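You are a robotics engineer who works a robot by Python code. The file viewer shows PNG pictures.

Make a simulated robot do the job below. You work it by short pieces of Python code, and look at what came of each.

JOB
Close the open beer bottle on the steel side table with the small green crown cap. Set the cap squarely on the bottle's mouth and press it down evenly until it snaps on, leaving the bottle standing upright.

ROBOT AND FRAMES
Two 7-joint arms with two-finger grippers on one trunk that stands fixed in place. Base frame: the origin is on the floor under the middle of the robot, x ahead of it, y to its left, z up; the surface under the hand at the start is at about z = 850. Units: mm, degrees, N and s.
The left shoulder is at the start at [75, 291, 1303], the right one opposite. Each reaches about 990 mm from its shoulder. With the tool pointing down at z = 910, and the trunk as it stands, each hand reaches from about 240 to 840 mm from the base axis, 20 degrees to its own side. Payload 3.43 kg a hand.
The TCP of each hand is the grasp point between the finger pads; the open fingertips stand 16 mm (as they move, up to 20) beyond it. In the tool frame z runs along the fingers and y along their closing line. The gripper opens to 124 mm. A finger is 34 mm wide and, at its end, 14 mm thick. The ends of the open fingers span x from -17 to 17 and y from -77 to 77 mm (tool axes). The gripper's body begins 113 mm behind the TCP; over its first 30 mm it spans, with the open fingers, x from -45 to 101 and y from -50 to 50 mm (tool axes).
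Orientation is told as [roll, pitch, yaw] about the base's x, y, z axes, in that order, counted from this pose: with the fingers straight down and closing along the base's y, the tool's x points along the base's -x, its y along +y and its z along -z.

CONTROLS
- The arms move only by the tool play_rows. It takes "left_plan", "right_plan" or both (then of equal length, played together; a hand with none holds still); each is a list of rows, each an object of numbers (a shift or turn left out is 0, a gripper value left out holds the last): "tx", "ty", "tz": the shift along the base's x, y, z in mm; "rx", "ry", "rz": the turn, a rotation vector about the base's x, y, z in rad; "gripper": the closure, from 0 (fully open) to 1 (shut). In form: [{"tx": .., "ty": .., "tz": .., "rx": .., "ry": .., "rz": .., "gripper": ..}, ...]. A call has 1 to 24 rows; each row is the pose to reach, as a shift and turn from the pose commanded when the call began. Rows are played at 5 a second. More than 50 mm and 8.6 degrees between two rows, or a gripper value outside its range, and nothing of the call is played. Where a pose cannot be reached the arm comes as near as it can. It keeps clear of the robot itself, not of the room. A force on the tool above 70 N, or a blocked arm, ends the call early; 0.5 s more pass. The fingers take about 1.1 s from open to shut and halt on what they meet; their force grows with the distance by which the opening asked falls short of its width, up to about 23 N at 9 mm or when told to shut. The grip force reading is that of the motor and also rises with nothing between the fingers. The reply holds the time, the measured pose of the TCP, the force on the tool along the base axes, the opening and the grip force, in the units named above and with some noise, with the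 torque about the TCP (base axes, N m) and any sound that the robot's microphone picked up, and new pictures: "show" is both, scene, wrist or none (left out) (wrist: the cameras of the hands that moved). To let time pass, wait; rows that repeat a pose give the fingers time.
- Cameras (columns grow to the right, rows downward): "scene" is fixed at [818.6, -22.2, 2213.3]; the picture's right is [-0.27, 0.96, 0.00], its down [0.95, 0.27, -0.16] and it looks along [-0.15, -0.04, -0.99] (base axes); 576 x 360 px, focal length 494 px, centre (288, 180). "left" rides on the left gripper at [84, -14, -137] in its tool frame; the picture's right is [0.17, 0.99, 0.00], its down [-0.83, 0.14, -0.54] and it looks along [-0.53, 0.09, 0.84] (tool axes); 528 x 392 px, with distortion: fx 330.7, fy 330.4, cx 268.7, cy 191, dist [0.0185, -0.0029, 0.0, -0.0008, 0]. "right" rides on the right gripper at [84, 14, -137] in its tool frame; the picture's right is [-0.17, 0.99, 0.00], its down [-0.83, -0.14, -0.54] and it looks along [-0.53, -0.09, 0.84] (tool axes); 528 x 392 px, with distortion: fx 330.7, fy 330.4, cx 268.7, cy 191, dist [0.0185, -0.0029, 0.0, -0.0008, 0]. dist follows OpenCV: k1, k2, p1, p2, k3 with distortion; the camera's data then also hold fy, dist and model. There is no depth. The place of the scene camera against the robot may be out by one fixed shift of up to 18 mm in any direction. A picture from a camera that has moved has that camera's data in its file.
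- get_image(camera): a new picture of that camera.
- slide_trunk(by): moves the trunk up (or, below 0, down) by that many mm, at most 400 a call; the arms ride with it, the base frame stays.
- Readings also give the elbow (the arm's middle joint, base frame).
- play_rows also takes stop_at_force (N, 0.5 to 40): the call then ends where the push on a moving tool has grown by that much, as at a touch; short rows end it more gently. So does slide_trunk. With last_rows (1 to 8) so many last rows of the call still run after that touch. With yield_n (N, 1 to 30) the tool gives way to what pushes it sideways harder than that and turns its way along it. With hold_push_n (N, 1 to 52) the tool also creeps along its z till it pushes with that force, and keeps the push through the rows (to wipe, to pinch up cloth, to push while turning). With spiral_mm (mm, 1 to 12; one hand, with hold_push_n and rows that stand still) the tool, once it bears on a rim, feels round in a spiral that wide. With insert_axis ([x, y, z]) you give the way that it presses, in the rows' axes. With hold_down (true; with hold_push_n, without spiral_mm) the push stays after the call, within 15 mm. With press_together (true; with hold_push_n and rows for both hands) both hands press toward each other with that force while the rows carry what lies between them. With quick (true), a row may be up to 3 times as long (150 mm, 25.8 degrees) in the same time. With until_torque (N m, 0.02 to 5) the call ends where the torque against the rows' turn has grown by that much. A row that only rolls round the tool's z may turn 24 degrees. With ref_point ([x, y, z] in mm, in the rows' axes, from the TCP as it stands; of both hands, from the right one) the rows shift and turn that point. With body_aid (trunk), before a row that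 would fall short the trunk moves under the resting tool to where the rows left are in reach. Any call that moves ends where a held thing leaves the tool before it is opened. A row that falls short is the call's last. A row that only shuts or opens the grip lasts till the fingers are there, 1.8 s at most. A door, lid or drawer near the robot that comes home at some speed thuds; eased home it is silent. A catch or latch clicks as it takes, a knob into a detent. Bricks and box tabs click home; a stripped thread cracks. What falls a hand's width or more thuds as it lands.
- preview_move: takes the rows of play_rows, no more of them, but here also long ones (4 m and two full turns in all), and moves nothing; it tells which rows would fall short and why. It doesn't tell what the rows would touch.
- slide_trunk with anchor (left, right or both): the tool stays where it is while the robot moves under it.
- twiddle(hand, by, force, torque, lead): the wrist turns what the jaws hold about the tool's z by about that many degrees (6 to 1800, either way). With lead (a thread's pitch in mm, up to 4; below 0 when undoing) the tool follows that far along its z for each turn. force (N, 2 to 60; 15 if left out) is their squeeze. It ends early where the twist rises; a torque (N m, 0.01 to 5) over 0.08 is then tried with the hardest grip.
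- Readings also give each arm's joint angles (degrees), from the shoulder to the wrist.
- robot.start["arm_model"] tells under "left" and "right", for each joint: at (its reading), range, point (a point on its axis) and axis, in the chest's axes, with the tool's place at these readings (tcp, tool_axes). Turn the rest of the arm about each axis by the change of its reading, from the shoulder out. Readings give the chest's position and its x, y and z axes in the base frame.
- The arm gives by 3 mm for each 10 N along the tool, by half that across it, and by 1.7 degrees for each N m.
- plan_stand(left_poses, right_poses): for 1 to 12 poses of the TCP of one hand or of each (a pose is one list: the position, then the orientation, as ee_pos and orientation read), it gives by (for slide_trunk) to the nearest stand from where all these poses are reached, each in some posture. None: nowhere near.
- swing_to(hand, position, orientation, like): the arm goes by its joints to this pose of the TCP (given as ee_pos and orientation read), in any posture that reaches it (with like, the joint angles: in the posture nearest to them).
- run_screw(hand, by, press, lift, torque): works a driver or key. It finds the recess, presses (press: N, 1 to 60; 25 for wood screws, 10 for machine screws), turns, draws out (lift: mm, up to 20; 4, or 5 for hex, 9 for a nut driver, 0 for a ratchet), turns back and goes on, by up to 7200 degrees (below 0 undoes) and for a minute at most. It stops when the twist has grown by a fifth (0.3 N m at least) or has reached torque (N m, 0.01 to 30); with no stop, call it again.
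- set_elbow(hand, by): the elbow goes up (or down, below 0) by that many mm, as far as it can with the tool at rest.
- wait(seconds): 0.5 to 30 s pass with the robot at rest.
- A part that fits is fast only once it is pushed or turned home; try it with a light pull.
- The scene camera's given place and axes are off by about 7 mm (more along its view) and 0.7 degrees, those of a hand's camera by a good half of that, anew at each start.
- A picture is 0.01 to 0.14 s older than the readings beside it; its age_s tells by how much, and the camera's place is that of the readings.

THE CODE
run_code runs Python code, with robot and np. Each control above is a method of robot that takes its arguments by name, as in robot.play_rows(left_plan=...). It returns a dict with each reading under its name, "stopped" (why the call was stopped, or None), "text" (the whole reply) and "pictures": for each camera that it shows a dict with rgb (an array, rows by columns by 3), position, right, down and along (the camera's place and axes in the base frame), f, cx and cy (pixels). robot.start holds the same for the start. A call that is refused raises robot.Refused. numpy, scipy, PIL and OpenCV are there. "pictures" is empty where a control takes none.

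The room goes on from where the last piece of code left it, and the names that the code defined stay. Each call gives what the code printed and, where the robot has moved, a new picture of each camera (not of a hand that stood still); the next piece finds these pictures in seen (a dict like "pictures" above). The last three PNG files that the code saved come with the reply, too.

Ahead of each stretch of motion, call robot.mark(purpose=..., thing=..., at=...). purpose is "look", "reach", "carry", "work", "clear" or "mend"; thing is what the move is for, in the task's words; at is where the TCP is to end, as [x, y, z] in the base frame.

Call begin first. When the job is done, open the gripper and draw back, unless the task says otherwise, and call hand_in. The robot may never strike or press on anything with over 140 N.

Request:
begin()

```text
The code runs in /workdir/runs/start0.
clock: 0.0
left_ee_pos: [494.2, 137.8, 1258.0]
left_orientation: [0.0, 0.0, 0.0]
left_contact_force: [0.5, -0.1, 0.1]
left_ft_torque: [-0.02, 0.01, -0.03]
left_grip_width: 124.1
left_grasp_force: 0.0
left_joint angles: [162.1, 18.9, -104.7, 100.8, -83.6, 42.0, 168.6]
left_elbow: [346.9, 387.4, 1565.0]
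right_ee_pos: [552.1, -286.6, 1274.3]
right_orientation: [0.0, 0.0, 0.0]
right_contact_force: [0.3, 0.0, 0.2]
right_ft_torque: [0.0, 0.0, -0.01]
right_grip_width: 123.9
right_grasp_force: 0.0
right_joint angles: [169.4, 26.9, -125.3, 91.7, -83.6, 45.0, 142.6]
right_elbow: [303.7, -440.2, 1573.6]
trunk travel left (down, up): [-459.0, 132.0]
chest position: [56.3, -0.2, 1312.7]
chest axes: [[0.8925, 0.0, -0.451], [0.0, 1.0, 0.0], [0.451, 0.0, 0.8925]]
at 0 s; pictures: scene, right, left
```

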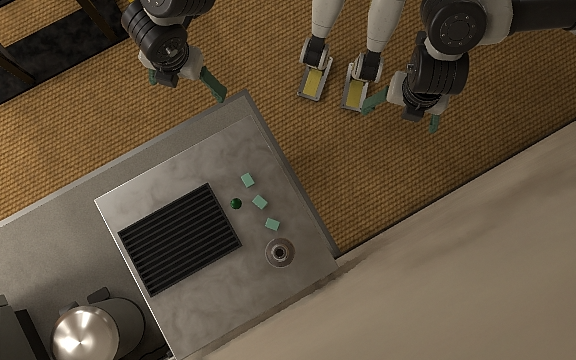

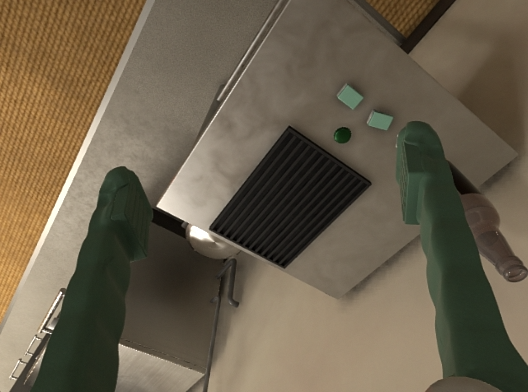

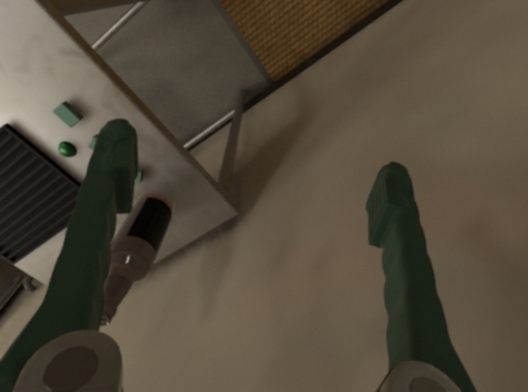

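```python
from PIL import Image
import cv2
s=robot.start
print([k for k in s])
for c,p in s['pictures'].items():
    print(c,{k:v for k,v in p.items() if k!='rgb'})
print(s['arm_model'])
def crop(p,box,sc,name):
    im=Image.fromarray(p['rgb']).crop(box); im=im.resize((im.width*sc,im.height*sc),Image.BICUBIC); im.save(name)
P=s['pictures']
crop(P['scene'],(200,150,340,290),7,'a.png')
crop(P['right'],(300,60,528,300),4,'b.png')
crop(P['left'],(20,80,240,340),4,'c.png')
```

```text
['stopped', 'text', 'clock', 'left_ee_pos', 'left_orientation', 'left_contact_force', 'left_ft_torque', 'left_grip_width', 'left_grasp_force', 'left_joint angles', 'left_elbow', 'right_ee_pos', 'right_orientation', 'right_contact_force', 'right_ft_torque', 'right_grip_width', 'right_grasp_force', 'right_joint angles', 'right_elbow', 'trunk travel left (down, up)', 'chest position', 'chest axes', 'pictures', 'arm_model']
scene {'position': array([ 818.6,  -22.2, 2213.3]), 'right': array([-0.2744,  0.9616,  0.    ]), 'down': array([ 0.9498,  0.2711, -0.1561]), 'along': array([-0.1501, -0.0428, -0.9877]), 'f': 494.5, 'cx': 288.0, 'cy': 180.0, 'age_s': 0.102}
right {'position': array([ 469. , -272.6, 1411.1]), 'right': array([1.651e-01, 9.863e-01, 3.000e-04]), 'down': array([ 0.8306, -0.1393,  0.5391]), 'along': array([ 0.5317, -0.0888, -0.8423]), 'f': 330.7, 'cx': 268.7, 'cy': 191.0, 'fy': 330.4, 'dist': array([ 0.0185, -0.0029,  0.    , -0.0008,  0.    ]), 'model': 'radial', 'age_s': 0.083}
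left {'position': array([ 411.8,  124.2, 1395.7]), 'right': array([-1.659e-01,  9.861e-01,  6.000e-04]), 'down': array([0.8303, 0.1394, 0.5395]), 'along': array([ 0.532,  0.09 , -0.842]), 'f': 330.7, 'cx': 268.7, 'cy': 191.0, 'fy': 330.4, 'dist': array([ 0.0185, -0.0029,  0.    , -0.0008,  0.    ]), 'model': 'radial', 'age_s': 0.115}
{'left': {'at': [162.1, 18.95, -104.69, 100.82, -83.65, 41.96, 168.58], 'range': [[-66.0, 170.0], [-23.0, 147.0], [-147.0, 147.0], [2.0, 144.0], [-84.0, 84.0], [-115.0, 115.0], [-172.0, 172.0]], 'point': [[20.0, 216.1, 0.0], [20.0, 291.0, 0.0], [53.6, 328.5, 103.9], [142.7, 386.5, 353.4], [230.1, 127.5, 396.4], [304.0, 138.1, 366.8], [328.8, 138.1, 317.7]], 'axis': [[0.0, -1.0, 0.0], [-0.9516, 0.0, 0.3074], [-0.2907, -0.3247, -0.9], [0.8952, 0.2399, -0.3757], [-0.349, -0.1472, -0.9255], [-0.1766, 0.9802, -0.0893], [-0.451, 0.0001, 0.8925]], 'slides': [False, False, False, False, False, False, False], 'tcp': [414.5, 138.1, 148.1], 'tool_axes': [[-0.8925, 0.0001, -0.451], [0.0001, 1.0, 0.0], [0.451, -0.0001, -0.8925]]}, 'right': {'at': [169.43, 26.87, -125.26, 91.7, -83.65, 44.97, 142.55], 'range': [[-66.0, 170.0], [-23.0, 147.0], [-147.0, 147.0], [2.0, 144.0], [-84.0, 84.0], [-115.0, 115.0], [-172.0, 172.0]], 'point': [[20.0, -216.0, 0.0], [20.0, -291.0, 0.0], [38.9, -343.2, 101.2], [103.4, -441.5, 345.7], [282.4, -251.5, 437.5], [348.2, -286.0, 407.2], [373.0, -286.0, 358.1]], 'axis': [[0.0, -1.0, 0.0], [0.983, 0.0, -0.1834], [0.1636, -0.452, 0.8769], [-0.7549, 0.5149, 0.4063], [0.1824, -0.4302, 0.8841], [0.5426, 0.7939, 0.2743], [0.4512, 0.0, -0.8924]], 'slides': [False, False, False, False, False, False, False], 'tcp': [458.8, -285.9, 188.5], 'tool_axes': [[-0.8924, 0.0, -0.4512], [0.0, 1.0, 0.0], [0.4512, 0.0, -0.8924]]}}
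at 0 s; pictures: a.png, b.png, c.png
```

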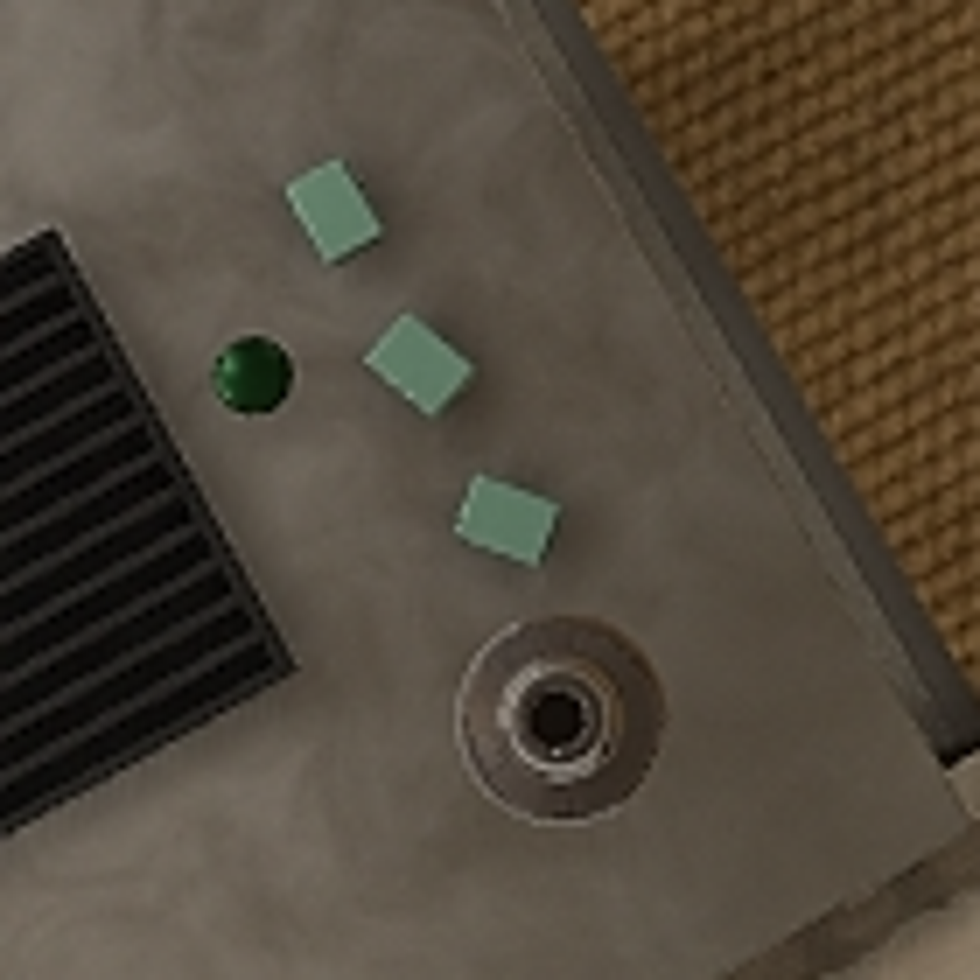

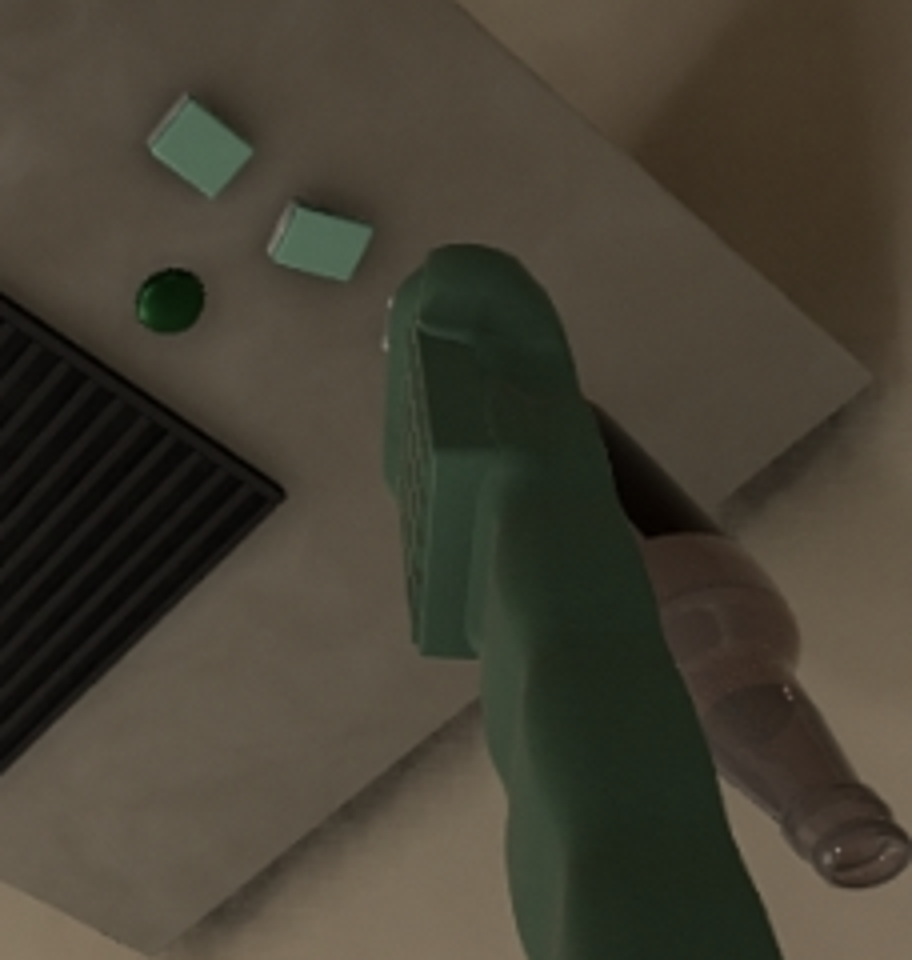

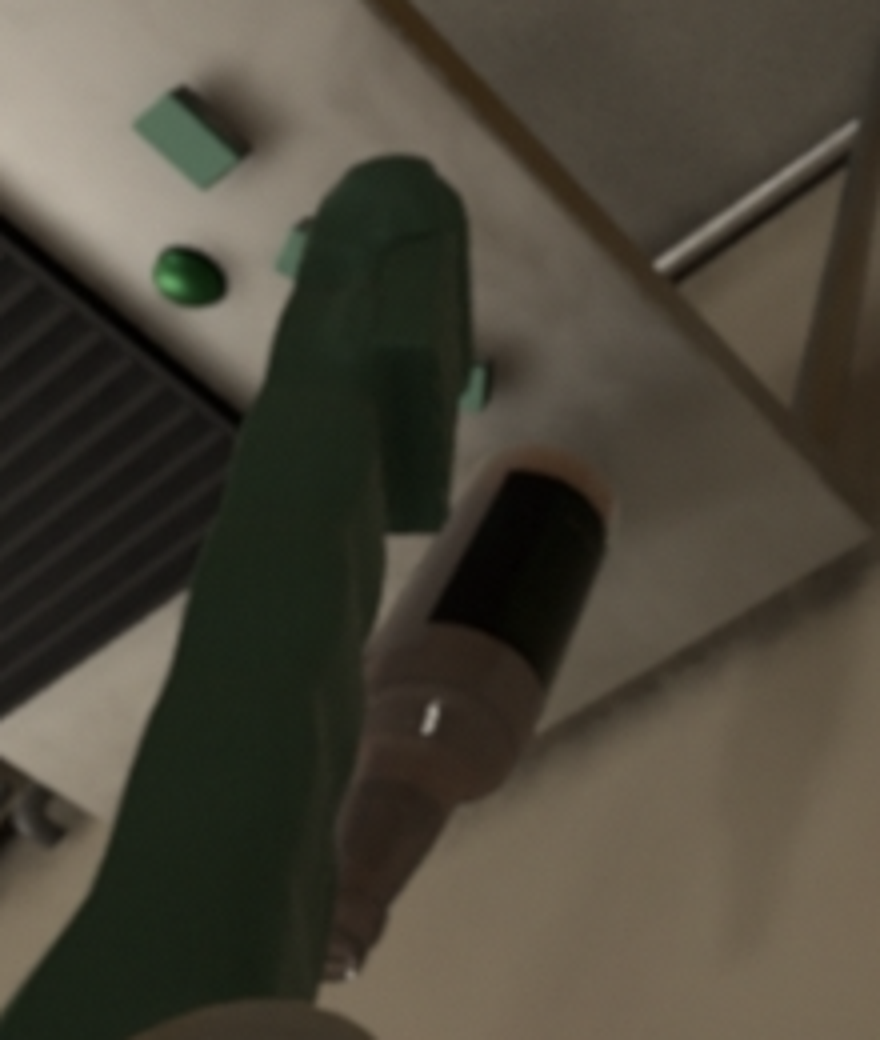

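```python
def ray(p,u,v):
    if 'dist' in p:
        K=np.array([[p['f'],0,p['cx']],[0,p['fy'],p['cy']],[0,0,1.]])
        x,y=cv2.undistortPoints(np.array([[[u,v]]],float),K,np.array(p['dist'],float))[0,0]
    else:
        x=(u-p['cx'])/p['f'];y=(v-p['cy'])/p['f']
    d=np.array(p['along'])+x*np.array(p['right'])+y*np.array(p['down'])
    return np.array(p['position'],float),d/np.linalg.norm(d)
def proj(p,X):
    X=np.atleast_2d(X)-np.array(p['position'])
    c=np.stack([X@p['right'],X@p['down'],X@p['along']],1)
    if 'dist' in p:
        K=np.array([[p['f'],0,p['cx']],[0,p['fy'],p['cy']],[0,0,1.]])
        return cv2.projectPoints(c,np.zeros(3),np.zeros(3),K,np.array(p['dist'],float))[0][:,0]
    return np.stack([p['cx']+p['f']*c[:,0]/c[:,2],p['cy']+p['f']*c[:,1]/c[:,2]],1)
def tri(rs):
    A=np.zeros((3,3));b=np.zeros(3)
    for o,d in rs:
        M=np.eye(3)-np.outer(d,d);A+=M;b+=M@o
    X=np.linalg.solve(A,b)
    return X.round(1),[round(float(np.linalg.norm(np.cross(X-o,d))),1) for o,d in rs]
def onz(p,u,v,z):
    o,d=ray(p,u,v);return (o+d*(z-o[2])/d[2]).round(1)
S,R,L=P['scene'],P['right'],P['left']
sa=lambda x,y:(200+x/7-.5,150+y/7-.5)
rb=lambda x,y:(300+x/4-.5,60+y/4-.5)
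lc=lambda x,y:(20+x/4-.5,80+y/4-.5)
print('cap',tri([ray(S,*sa(253,375)),ray(R,*rb(170,300)),ray(L,*lc(189,276))]), tri([ray(R,*rb(170,300)),ray(L,*lc(189,276))]))
print('mouth',tri([ray(S,*sa(555,717)),ray(R,*rb(862,855))]),tri([ray(S,*sa(555,717)),ray(R,*rb(862,855)),ray(L,*lc(335,965))]))
print('corner',tri([ray(S,338,267),ray(R,*rb(872,378)),ray(L,*lc(872,538))]),tri([ray(R,*rb(872,378)),ray(L,*lc(872,538))]))
print('tray corner',tri([ray(S,*sa(298,668)),ray(R,*rb(287,494))]))
print('block1',tri([ray(S,*sa(333,211)),ray(R,*rb(202,148)),ray(L,*lc(188,140))]))
print('block2',tri([ray(S,*sa(419,365)),ray(R,*rb(323,242))]))
for n,uv in dict(c1=(95,200),c2=(247,97),c3=(338,267),c4=(175,358)).items(): print(n,onz(S,*uv,850))
for c in P: Image.fromarray(P[c]['rgb']).resize((P[c]['rgb'].shape[1]*2,P[c]['rgb'].shape[0]*2),Image.BICUBIC).save(c+'.png')
```

```text
cap (array([ 716.9, -188.7,  866.8]), [12.2, 5.4, 7.3]) (array([ 719.2, -182.6,  863.3]), [0.2, 0.2])
mouth (array([ 808. ,  -40.4, 1133.9]), [5.6, 5.6]) (array([ 812.8,  -33.2, 1125.9]), [12.0, 3.2, 9.6])
corner (array([804.4, 121.1, 873.4]), [8.5, 1.2, 7.4]) (array([809.9, 128.5, 865.8]), [0.6, 0.6])
tray corner (array([ 815.8, -143.5,  889. ]), [6.2, 6.2])
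block1 (array([ 648.1, -174.8,  876.8]), [13.4, 5.7, 8.4])
block2 (array([ 692.2, -131.5,  897.6]), [6.6, 6.6])
c1 [ 812.3 -580.6  850. ]
c2 [ 412.  -260.4  850. ]
c3 [804.2 114.9 850. ]
c4 [1151.  -237.6  850. ]
at 0 s; pictures: scene.png, right.png, left.png
```

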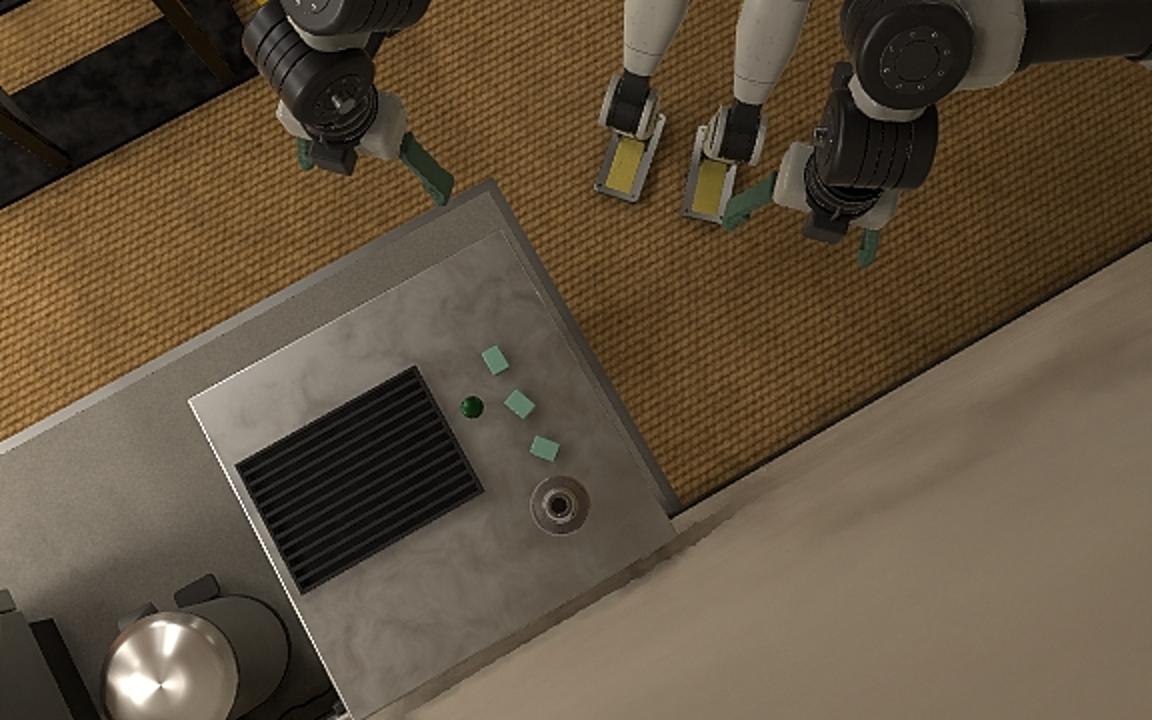

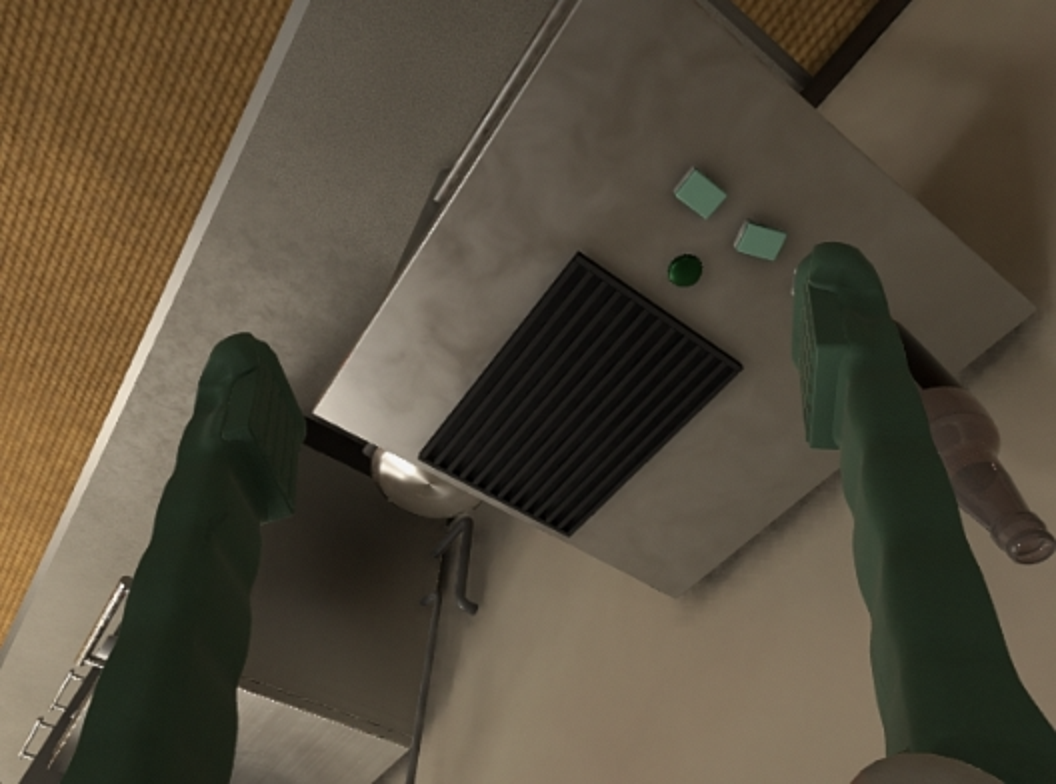

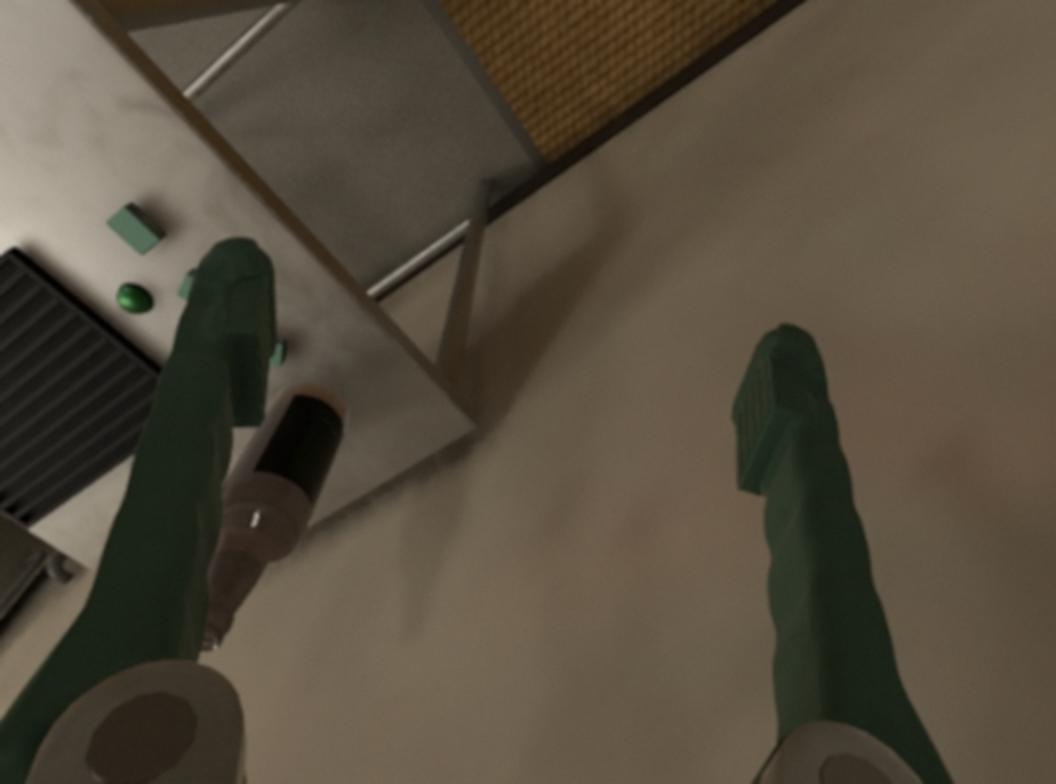

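```python
from scipy.spatial.transform import Rotation as Rot
for yaw in (-45,-30,-15,0,20):
    poses=[[719,-183,872,0,0,yaw],[719,-183,1000,0,0,yaw],[815,-30,1200,0,0,yaw],[815,-30,1130,0,0,yaw]]
    try:
        r=robot.plan_stand(right_poses=poses); print(yaw,r['text'] if isinstance(r,dict) else r)
    except Exception as e: print(yaw,e)
p0=np.array(s['right_ee_pos'])
for yaw in (-45,-20,0):
  for t in ([719,-183,872],[815,-30,1200],[815,-30,1135]):
    d=np.array(t)-p0
    r=robot.preview_move(right_plan=[dict(tx=d[0],ty=d[1],tz=d[2],rz=np.radians(yaw))]); print(yaw,t,r['text'])
```

```text
-45 by: None
-30 by: None
-15 by: None
0 by: None
20 by: None
-45 [719, -183, 872] every row is in reach
-45 [815, -30, 1200] right hand would fall short: row 1 (row 1: the arm would meet the robot's body; short by 196.0 mm and 23.0 degrees; no clear posture reaches the last pose from here; it does with the tool turned by [21.0, -21.0, 0.0] degrees about the base axes; with body_aid the robot looks for a place from which the rows are in reach)
-45 [815, -30, 1135] right hand would fall short: row 1 (row 1: the arm would meet the robot's body; short by 187.0 mm and 22.0 degrees; no clear posture reaches the last pose from here; it does with the tool turned by [21.0, -21.0, 0.0] degrees about the base axes; with body_aid the robot looks for a place from which the rows are in reach)
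-20 [719, -183, 872] every row is in reach
-20 [815, -30, 1200] right hand would fall short: row 1 (row 1: the arm would meet the robot's body; short by 194.0 mm and 10.0 degrees; no clear posture reaches the last pose from here; it does with the tool turned by [13.0, -27.0, 0.0] degrees about the base axes; with body_aid the robot looks for a place from which the rows are in reach)
-20 [815, -30, 1135] right hand would fall short: row 1 (row 1: the arm would meet the robot's body; short by 187.0 mm and 10.0 degrees; no clear posture reaches the last pose from here; it does with the tool turned by [13.0, -27.0, 0.0] degrees about the base axes; with body_aid the robot looks for a place from which the rows are in reach)
0 [719, -183, 872] every row is in reach
0 [815, -30, 1200] right hand would fall short: row 1 (row 1: the arm would meet the robot's body; short by 194.0 mm and 0.0 degrees; no clear posture reaches the last pose from here; it does with the tool turned by [21.0, -21.0, 0.0] degrees about the base axes; with body_aid the robot looks for a place from which the rows are in reach)
0 [815, -30, 1135] right hand would fall short: row 1 (row 1: the arm would meet the robot's body; short by 187.0 mm and 0.0 degrees; no clear posture reaches the last pose from here; it does with the tool turned by [21.0, -21.0, 0.0] degrees about the base axes; with body_aid the robot looks for a place from which the rows are in reach)
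at 0 s; pictures: scene
```

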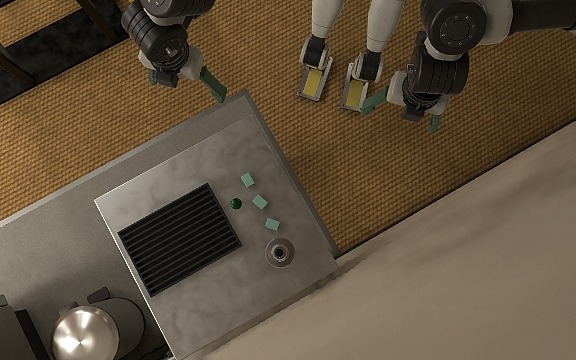

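```python
for hand in ('right','left'):
  for pose in ([815,-30,1135,0,0,0],[815,-30,1135,0,0,60],[815,-30,1135,0,-15,0],[815,-30,1135,0,-30,0],[815,-30,1135,0,-45,0],[815,-30,1135,0,-30,20],[815,-30,1135,0,-30,-20],[719,-183,872,0,0,0],[719,-183,872,0,-30,0],[719,-183,872,0,-30,20],[719,-183,872,0,-30,-45]):
    r=robot.plan_stand(**{hand+'_poses':[pose]}); print(hand,pose,r['text'])
am=s['arm_model']
for h in am:
    pts=np.array(am[h]['point']); print(h,np.linalg.norm(np.diff(np.vstack([pts,am[h]['tcp']]),axis=0),axis=1))
    C=np.array(s['chest axes']).T; print((pts@C.T+s['chest position']).round(0))
```

```text
right [815, -30, 1135, 0, 0, 0] by: None
right [815, -30, 1135, 0, 0, 60] by: None
right [815, -30, 1135, 0, -15, 0] by: None
right [815, -30, 1135, 0, -30, 0] by: 0.0
right [815, -30, 1135, 0, -45, 0] by: -100.0
right [815, -30, 1135, 0, -30, 20] by: 0.0
right [815, -30, 1135, 0, -30, -20] by: 0.0
right [719, -183, 872, 0, 0, 0] by: -300.0
right [719, -183, 872, 0, -30, 0] by: 0.0
right [719, -183, 872, 0, -30, 20] by: 0.0
right [719, -183, 872, 0, -30, -45] by: -100.0
left [815, -30, 1135, 0, 0, 0] by: None
left [815, -30, 1135, 0, 0, 60] by: None
left [815, -30, 1135, 0, -15, 0] by: None
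left [815, -30, 1135, 0, -30, 0] by: None
left [815, -30, 1135, 0, -45, 0] by: -100.0
left [815, -30, 1135, 0, -30, 20] by: None
left [815, -30, 1135, 0, -30, -20] by: 0.0
left [719, -183, 872, 0, 0, 0] by: None
left [719, -183, 872, 0, -30, 0] by: None
left [719, -183, 872, 0, -30, 20] by: None
left [719, -183, 872, 0, -30, -45] by: -400.0
left [ 74.9        115.45743805 271.20667396 276.71060695  80.31021106
  55.00772673 190.02276179]
[[  74.  216. 1304.]
 [  74.  291. 1304.]
 [ 151.  328. 1381.]
 [ 343.  386. 1564.]
 [ 440.  127. 1563.]
 [ 493.  138. 1503.]
 [ 493.  138. 1448.]]
right [ 75.         115.42742308 271.29944711 276.70966734  80.23702387
  55.00772673 190.06790892]
[[  74. -216. 1304.]
 [  74. -291. 1304.]
 [ 137. -343. 1385.]
 [ 304. -442. 1575.]
 [ 506. -252. 1576.]
 [ 551. -286. 1519.]
 [ 551. -286. 1464.]]
at 0 s; pictures: scene
```

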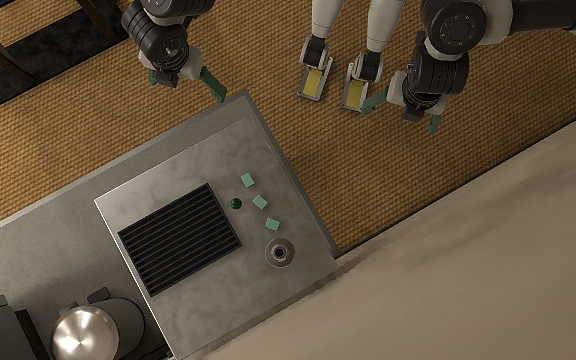

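```python
def avg(cam,n=8):
    ps=[]
    for i in range(n):
        r=robot.get_image(camera=cam); ps.append(r['pictures'][cam])
    p=dict(ps[-1]); p['f32']=np.mean([q['rgb'].astype(np.float32) for q in ps],0); p['rgb']=p['f32'].round().astype(np.uint8)
    for k in ('position','right','down','along'): p[k]=np.mean([q[k] for q in ps],0)
    return p
R0=avg('right');S0=avg('scene');L0=avg('left')
def crop(p,box,sc,name,g=1.0,gain=1.0):
    a=p.get('f32',p['rgb'].astype(np.float32))[box[1]:box[3],box[0]:box[2]]
    a=cv2.resize(a,None,fx=sc,fy=sc,interpolation=cv2.INTER_CUBIC)
    a=(np.clip(a*gain/255,0,1)**g*255).astype(np.uint8)
    if name: Image.fromarray(a).save(name)
    return a
crop(R0,(85,155,175,275),8,'a.png',0.8,2.2)
crop(R0,(380,112,470,235),8,'b.png',0.8,2.2)
crop(S0,(130,40,240,115),9,'c.png',0.8,1.5)
print(R0['position'],R['position'])
```

```text
[ 469.  -272.6 1411.1] [ 469.  -272.6 1411.1]
at 0 s; pictures: a.png, b.png, c.png
```

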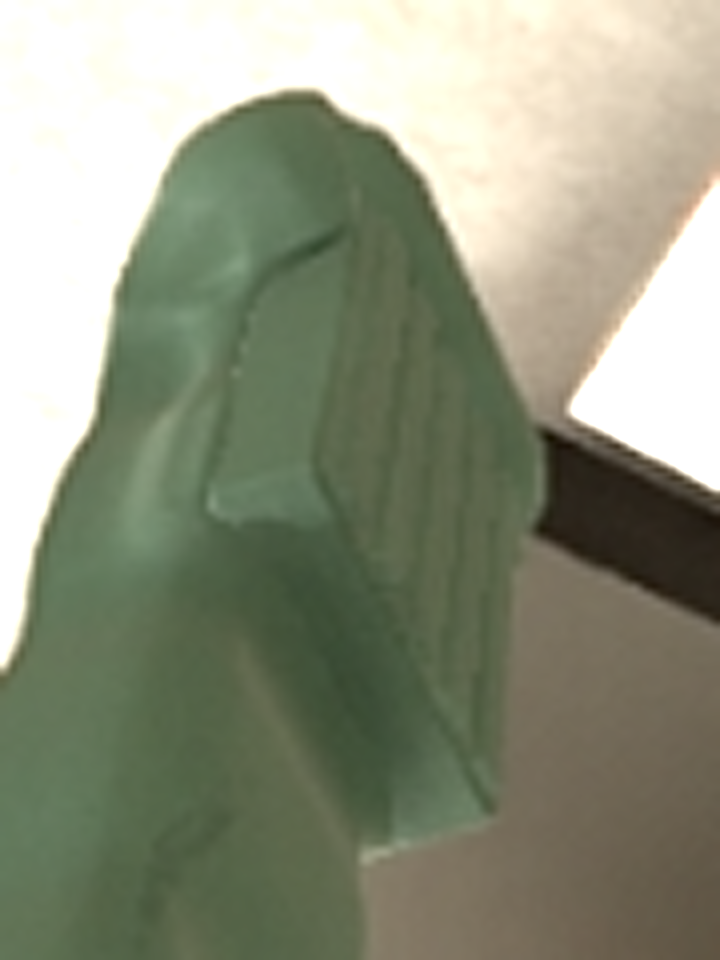

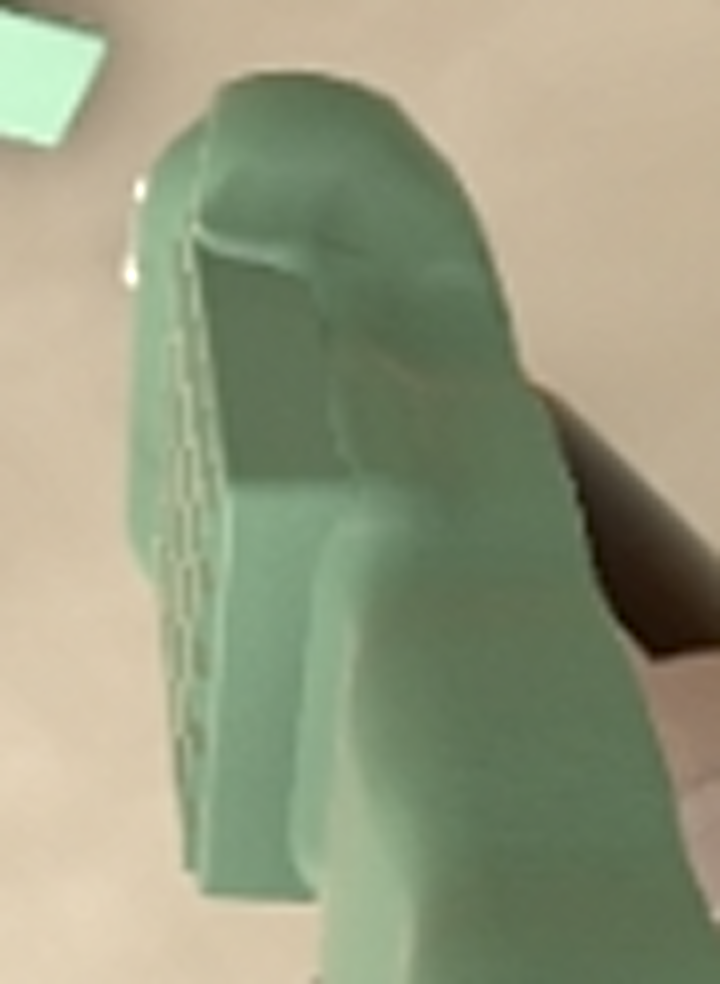

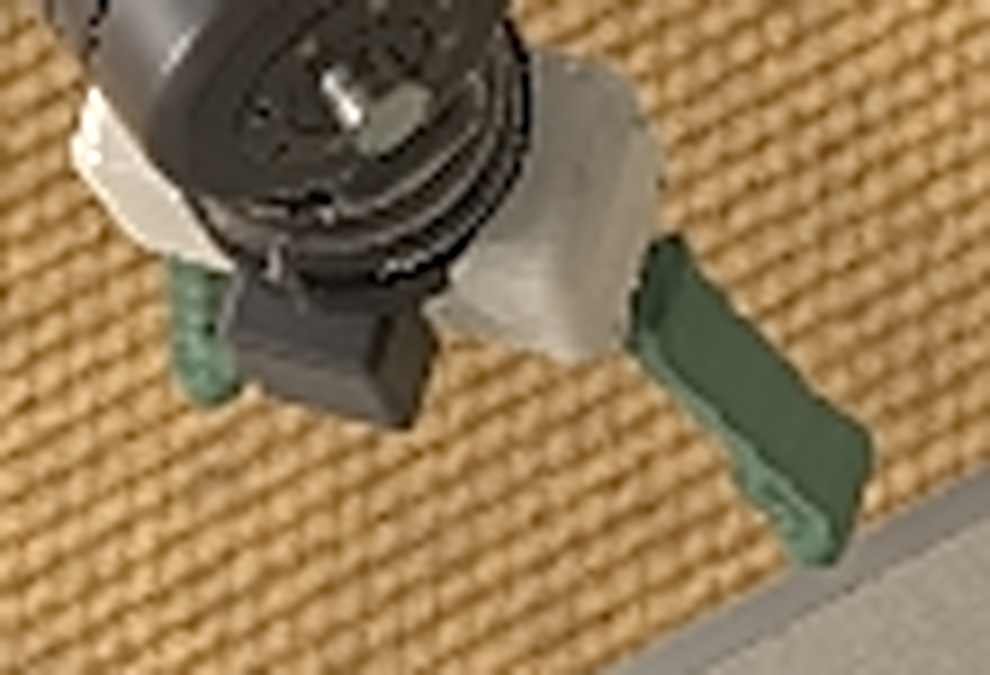

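```python
T0=np.diag([-1.,1,-1])
def Rtool(o): return Rot.from_euler('xyz',o,degrees=True).as_matrix()@T0
def toolplane(p,pos,ori,u,v,y):
    o,d=ray(p,u,v);M=Rtool(ori);o=M.T@(o-np.array(pos));d=M.T@d
    return (o+d*(y-o[1])/d[1]).round(1)
for xy in [(345,235),(355,190),(345,130),(385,130),(425,180),(480,300),(535,425),(547,480),(535,525),(515,570),(497,812),(315,465),(395,235),(500,480)]:
    print(xy,toolplane(R0,s['right_ee_pos'],[0,0,0],85+xy[0]/8-.5,155+xy[1]/8-.5,-62))
def rowto(p_from,o_from,p,o,g=None):
    d=np.array(p,float)-np.array(p_from,float)
    rv=(Rot.from_euler('xyz',o,degrees=True)*Rot.from_euler('xyz',o_from,degrees=True).inv()).as_rotvec()
    r=dict(tx=d[0],ty=d[1],tz=d[2],rx=rv[0],ry=rv[1],rz=rv[2]); r={k:float(v) for k,v in r.items()}
    if g is not None: r['gripper']=float(g)
    return r
for yaw in (-20,0,20):
  for pit in (-18,-22,-26,-30,-35):
    o=[0,pit,yaw]
    rows=[rowto(p0,[0,0,0],t,o) for t in ([700,-200,1000],[725,-183,880],[725,-183,1170],[820,-30,1175],[820,-30,1130])]
    r=robot.preview_move(right_plan=rows); print(yaw,pit,r['text'][:400], '|', robot.plan_stand(right_poses=[[820,-30,1175]+o,[820,-30,1130]+o,[725,-183,880]+o])['text'])
```

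```text
(345, 235) [ 16.3 -62.   -8.2]
(355, 190) [ 17.5 -62.   -5.3]
(345, 130) [ 20.6 -62.   -3.5]
(385, 130) [ 18.3 -62.    0.5]
(425, 180) [ 13.7 -62.    2.4]
(480, 300) [  4.8 -62.    2.6]
(535, 425) [ -4.9 -62.    2.6]
(547, 480) [ -8.3 -62.    1.1]
(535, 525) [ -9.2 -62.   -2.5]
(515, 570) [ -9.4 -62.   -6.8]
(497, 812) [-17.5 -62.  -19.8]
(315, 465) [  9.1 -62.  -20.6]
(395, 235) [ 13.3 -62.   -3.3]
(500, 480) [ -4.4 -62.   -4.1]
-20 -18 right hand would fall short: row 4, 5 (row 4: the arm would meet the robot's body; short by 111.0 mm and 0.0 degrees; no clear posture reaches the last pose from here; it does with the tool turned by [6.0, -13.0, 3.0] degrees about the base axes; with body_aid the robot looks for a place from which the rows are in reach) | by: None
-20 -22 right hand would fall short: row 4, 5 (row 4: the arm would meet the robot's body; short by 101.0 mm and 0.0 degrees; no clear posture reaches the last pose from here; it does with the tool turned by [13.0, -5.0, 6.0] degrees about the base axes; with body_aid the robot looks for a place from which the rows are in reach) | by: None
-20 -26 right hand would fall short: row 1, 4, 5 (row 1: joint 5, 7 at its end (1 is at the shoulder); short by 34.0 mm and 4.0 degrees; the last pose is in reach with the trunk moved by 50.0 mm; with body_aid the robot looks for a place from which the rows are in reach) | by: None
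-20 -30 right hand would fall short: row 1, 3, 4, 5 (row 1: joint 5, 7 at its end (1 is at the shoulder); short by 92.0 mm and 11.0 degrees; another posture of the arm reaches the last pose; with body_aid the robot looks for a place from which the rows are in reach) | by: None
-20 -35 right hand would fall short: row 1, 2, 3, 4, 5 (row 1: joint 5, 7 at its end (1 is at the shoulder); short by 124.0 mm and 15.0 degrees; another posture of the arm reaches the last pose; with body_aid the robot looks for a place from which the rows are in reach) | by: 0.0
0 -18 right hand would fall short: row 4, 5 (row 4: the arm would meet the robot's body; short by 87.0 mm and 0.0 degrees; no clear posture reaches the last pose from here; it does with the tool turned by [10.0, -11.0, 3.0] degrees about the base axes; with body_aid the robot looks for a place from which the rows are in reach) | by: None
0 -22 right hand would fall short: row 4, 5 (row 4: the arm would meet the robot's body; short by 67.0 mm and 0.0 degrees; the last pose is in reach with the trunk moved by 50.0 mm; with body_aid the robot looks for a place from which the rows are in reach) | by: None
0 -26 right hand would fall short: row 4, 5 (row 4: the arm would meet the robot's body; short by 46.0 mm and 0.0 degrees; another posture of the arm reaches the last pose; with body_aid the robot looks for a place from which the rows are in reach) | by: None
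0 -30 right hand would fall short: row 4 (row 4: the arm would meet the robot's body; short by 21.0 mm and 0.0 degrees; another posture of the arm reaches the last pose; with body_aid the robot looks for a place from which the rows are in reach) | by: 0.0
0 -35 every row is in reach | by: 0.0
20 -18 right hand would fall short: row 4, 5 (row 4: the arm would meet the robot's body; short by 69.0 mm and 0.0 degrees; another posture of the arm reaches the last pose; with body_aid the robot looks for a place from which the rows are in reach) | by: None
20 -22 right hand would fall short: row 4, 5 (row 4: the arm would meet the robot's body; short by 44.0 mm and 0.0 degrees; another posture of the arm reaches the last pose; with body_aid the robot looks for a place from which the rows are in reach) | by: None
20 -26 right hand would fall short: row 4 (row 4: the arm would meet the robot's body; short by 20.0 mm and 0.0 degrees; another posture of the arm reaches the last pose; with body_aid the robot looks for a place from which the rows are in reach) | by: 0.0
20 -30 every row is in reach | by: 0.0
20 -35 every row is in reach | by: 0.0
at 0 s; pictures: scene
```

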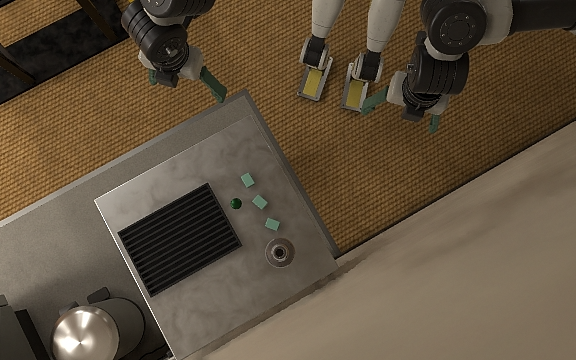

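```python
from scipy.optimize import least_squares
obs=[ # S,R,L
 (sa(253,375),rb(170,300),lc(189,276)),
 ((338,266),rb(872,378),lc(872,538)),
 (sa(333,211),rb(202,148),lc(188,140)),
 (sa(555,717),rb(862,855),None),
 (sa(298,668),rb(287,494),None),
 (sa(55,227),(579/2-.5,252/2-.5),(18/2-.5,247/2-.5)),
 (sa(419,365),rb(323,242),None),
 ((94,200),(313/2-.5,413/2-.5),None),
]
def res(x):
    S2=dict(S);S2['position']=S['position']+x[:3];Q=Rot.from_rotvec(x[3:6]).as_matrix()
    for k in('right','down','along'):S2[k]=Q@S[k]
    r=list(x[:3]/12)+list(x[3:6]/0.008)
    for i,o in enumerate(obs):
        X=x[6+3*i:9+3*i]
        for p,uv in zip((S2,R,L),o):
            if uv is not None:r+=list((proj(p,X)[0]-uv)/0.7)
    return np.array(r)
x0=np.r_[np.zeros(6),np.concatenate([tri([ray(S,*o[0]),ray(R,*o[1])])[0] for o in obs])]
f=least_squares(res,x0,x_scale='jac');print(f.x[:3],np.degrees(f.x[3:6]),f.cost);print(f.x[6:].reshape(-1,3).round(1))
for yaw in (20,30,40,50):
  for pit in (-20,-24,-27,-30):
    o=[0,pit,yaw]
    rows=[rowto(p0,[0,0,0],t,oo) for t,oo in (([700,-200,1000],[0,pit,0]),([722,-183,880],[0,pit,0]),([735,-150,1160],o),([825,-25,1165],o),([825,-25,1125],o))]
    r=robot.preview_move(right_plan=rows); print(yaw,pit,r['text'][:200])
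```

```text
[ 1.65984869 15.22036143 -1.20226785] [ 0.12184973 -0.24295964 -0.35603888] 5.237377147275812
[[ 719.8 -182.7  862.6]
 [ 810.3  129.2  865.1]
 [ 650.9 -168.3  872.1]
 [ 817.2  -27.3 1123.7]
 [ 825.4 -133.   869.4]
 [ 688.  -272.7  860.1]
 [ 699.7 -119.1  871.7]
 [ 816.7 -563.1  856.9]]
20 -20 right hand would fall short: row 4, 5 (row 4: the arm would meet the robot's body; short by 57.0 mm and 0.0 degrees; another posture of the arm reaches the last pose; with body_aid the robot looks for
20 -24 right hand would fall short: row 4, 5 (row 4: the arm would meet the robot's body; short by 33.0 mm and 0.0 degrees; another posture of the arm reaches the last pose; with body_aid the robot looks for
20 -27 right hand would fall short: row 4 (row 4: the arm would meet the robot's body; short by 16.0 mm and 0.0 degrees; another posture of the arm reaches the last pose; with body_aid the robot looks for a 
20 -30 every row is in reach
30 -20 right hand would fall short: row 4, 5 (row 4: the arm would meet the robot's body; short by 53.0 mm and 0.0 degrees; another posture of the arm reaches the last pose; with body_aid the robot looks for
30 -24 right hand would fall short: row 4, 5 (row 4: the arm would meet the robot's body; short by 30.0 mm and 0.0 degrees; another posture of the arm reaches the last pose; with body_aid the robot looks for
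30 -27 right hand would fall short: row 4 (row 4: the arm would meet the robot's body; short by 10.0 mm and 0.0 degrees; another posture of the arm reaches the last pose; with body_aid the robot looks for a 
30 -30 every row is in reach
40 -20 right hand would fall short: row 4, 5 (row 4: the arm would meet the robot's body; short by 53.0 mm and 0.0 degrees; another posture of the arm reaches the last pose; with body_aid the robot looks for
40 -24 right hand would fall short: row 4, 5 (row 4: the arm would meet the robot's body; short by 30.0 mm and 0.0 degrees; another posture of the arm reaches the last pose; with body_aid the robot looks for
40 -27 right hand would fall short: row 4, 5 (row 4: the arm would meet the robot's body; short by 11.0 mm and 0.0 degrees; another posture of the arm reaches the last pose; with body_aid the robot looks for
40 -30 every row is in reach
50 -20 right hand would fall short: row 4, 5 (row 4: the arm would meet the robot's body; short by 57.0 mm and 0.0 degrees; another posture of the arm reaches the last pose; with body_aid the robot looks for
50 -24 right hand would fall short: row 4 (row 4: the arm would meet the robot's body; short by 30.0 mm and 0.0 degrees; another posture of the arm reaches the last pose; with body_aid the robot looks for a 
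50 -27 right hand would fall short: row 4 (row 4: the arm would meet the robot's body; short by 15.0 mm and 0.0 degrees; another posture of the arm reaches the last pose; with body_aid the robot looks for a 
50 -30 every row is in reach
at 0 s; pictures: scene
```

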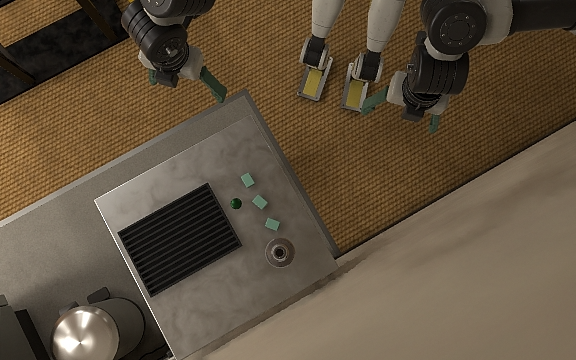

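```python
ORI=[0,-30,42]
cmd=dict(p=np.array(s['right_ee_pos'],float),o=[0,0,0])
log=[]
def show(r):
    log.append(r)
    print({k:r.get(k) for k in ('stopped','clock','right_ee_pos','right_orientation','right_contact_force','right_ft_torque','right_grip_width','right_grasp_force','right_joint angles','chest position','left_ee_pos')})
def line_rows(p,o,n,g0=None,g1=None):
    full=rowto(cmd['p'],cmd['o'],p,o);rows=[]
    for i in range(1,n+1):
        t=i/n;a=t*t*(3-2*t)
        r={k:v*a for k,v in full.items()}
        if g1 is not None:r['gripper']=float(g0+(g1-g0)*a)
        rows.append(r)
    return rows
def go(p,o=None,n=10,g0=None,g1=None,**kw):
    o=o or cmd['o'];rows=line_rows(p,o,n,g0,g1)
    pv=robot.preview_move(right_plan=rows)['text']
    if 'every row' not in pv: print(pv);return None
    r=robot.play_rows(right_plan=rows,**kw);cmd['p']=np.array(p,float);cmd['o']=list(o);show(r);return r
rows=[rowto(p0,[0,0,0],t,ORI) for t in ([703,-198,940],[722,-181,872],[725,-170,1050],[770,-90,1170],[820,-25,1165],[820,-25,1125])]
print(robot.preview_move(right_plan=rows)['text'])
robot.mark(purpose='reach',thing='small green crown cap',at=[722,-181,875])
r=go([703,-198,940],ORI,14,0.0,0.63)
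if r:
    R1=avg('right');S1=avg('scene');L1=avg('left')
    crop(R1,(0,0,528,392),2,'a.png',0.8,1.3)
```

```text
every row is in reach
{'stopped': None, 'clock': 3.2, 'right_ee_pos': [701.4, -197.8, 939.0], 'right_orientation': [-0.1, -29.7, 42.0], 'right_contact_force': [0.0, -0.5, -0.9], 'right_ft_torque': [-0.02, 0.0, -0.01], 'right_grip_width': 47.2, 'right_grasp_force': 0.2, 'right_joint angles': [127.1, 33.5, -123.6, 91.0, -33.3, -0.4, 106.9], 'chest position': [57.8, 0.2, 1310.7], 'left_ee_pos': [494.2, 137.7, 1258.1]}
at 3 s; pictures: scene, right, a.png
```

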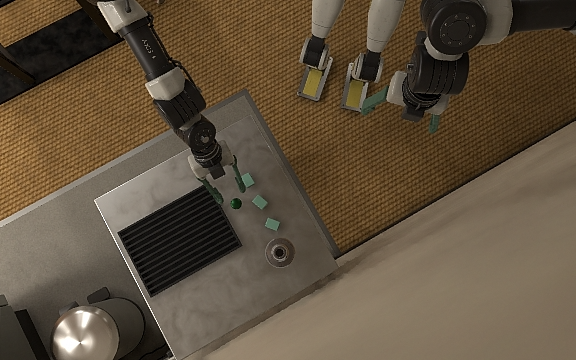

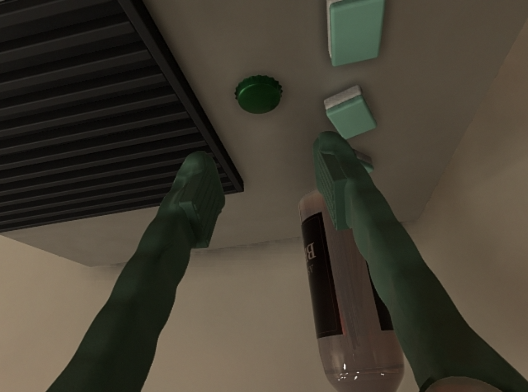

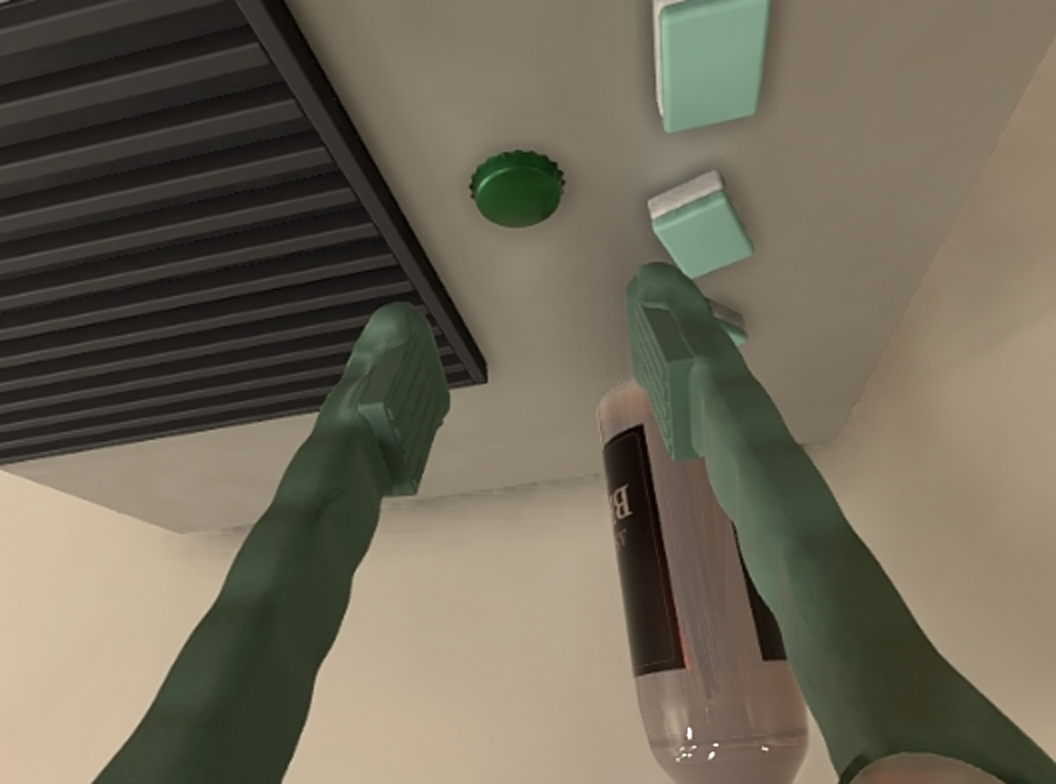

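```python
crop(R1,(225,62,295,124),14,'a.png',0.7,2.0)
crop(R1,(160,120,380,260),5,'b.png',0.7,2.0)
crop(R0,(327,120,357,150),24,'c.png',0.7,2.0)
print({k:v for k,v in R1.items() if k not in('rgb','f32')})
def blob(p,box):
    a=p['f32'][box[1]:box[3],box[0]:box[2]]
    a=cv2.resize(a,None,fx=8,fy=8,interpolation=cv2.INTER_CUBIC)
    bg=np.median(np.r_[a[0,:,0],a[-1,:,0],a[:,0,0],a[:,-1,0]])
    m=(a[...,0]<bg*0.55).astype(np.uint8)
    cs,_=cv2.findContours(m,cv2.RETR_EXTERNAL,cv2.CHAIN_APPROX_NONE)
    c=max(cs,key=cv2.contourArea)[:,0]
    pts=(c+.5)/8-.5+np.array(box[:2]);M=cv2.moments(pts.astype(np.float32))
    return (M['m10']/M['m00'],M['m01']/M['m00']),pts
c1,e1=blob(R1,(228,66,292,122));c0,e0=blob(R0,(330,122,356,148));cl,el=blob(L0,(55,138,81,160))
print(c1,c0,cl,cv2.fitEllipse(e1.astype(np.float32)),cv2.fitEllipse(e0.astype(np.float32)))
print(tri([ray(R1,*c1),ray(R0,*c0)]),tri([ray(R1,*c1),ray(R0,*c0),ray(L0,*cl)]))
print('traycorner',tri([ray(R1,487/2-.5,383/2-.5),ray(R0,*rb(287,494))]))
print('table corner',tri([ray(R1,836/2-.5,440/2-.5),ray(R0,*rb(872,378))]),tri([ray(R1,180/2-.5,533/2-.5),ray(R0,678/2-.5,597/2-.5)]))
```

```text
{'position': array([ 588.5, -281.6, 1014.9]), 'right': array([-0.5507,  0.8307,  0.0817]), 'down': array([0.4298, 0.1983, 0.8809]), 'along': array([ 0.7157,  0.5202, -0.4662]), 'f': 330.7, 'cx': 268.7, 'cy': 191.0, 'fy': 330.4, 'dist': array([ 0.0185, -0.0029,  0.    , -0.0008,  0.    ]), 'model': 'radial', 'age_s': 0.087}
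(258.4545457045127, 93.69129427378346) (342.39699658494936, 134.71710726917917) (67.90924109696557, 148.80454314163705) ((258.455810546875, 93.70618438720703), (38.49736022949219, 47.11558151245117), 84.82656860351562) ((342.3800048828125, 134.72698974609375), (15.913498878479004, 17.216646194458008), 54.165245056152344)
(array([ 728.4, -179.7,  845.8]), [1.1, 1.1]) (array([ 723. , -183.5,  855.5]), [2.2, 2.8, 1.6])
traycorner (array([ 831.8, -132.9,  862.1]), [2.2, 2.2])
table corner (array([820. , 138.5, 851.4]), [1.7, 1.7]) (array([1169.1, -215.2,  851.5]), [4.6, 4.6])
at 3 s; pictures: a.png, b.png, c.png
```

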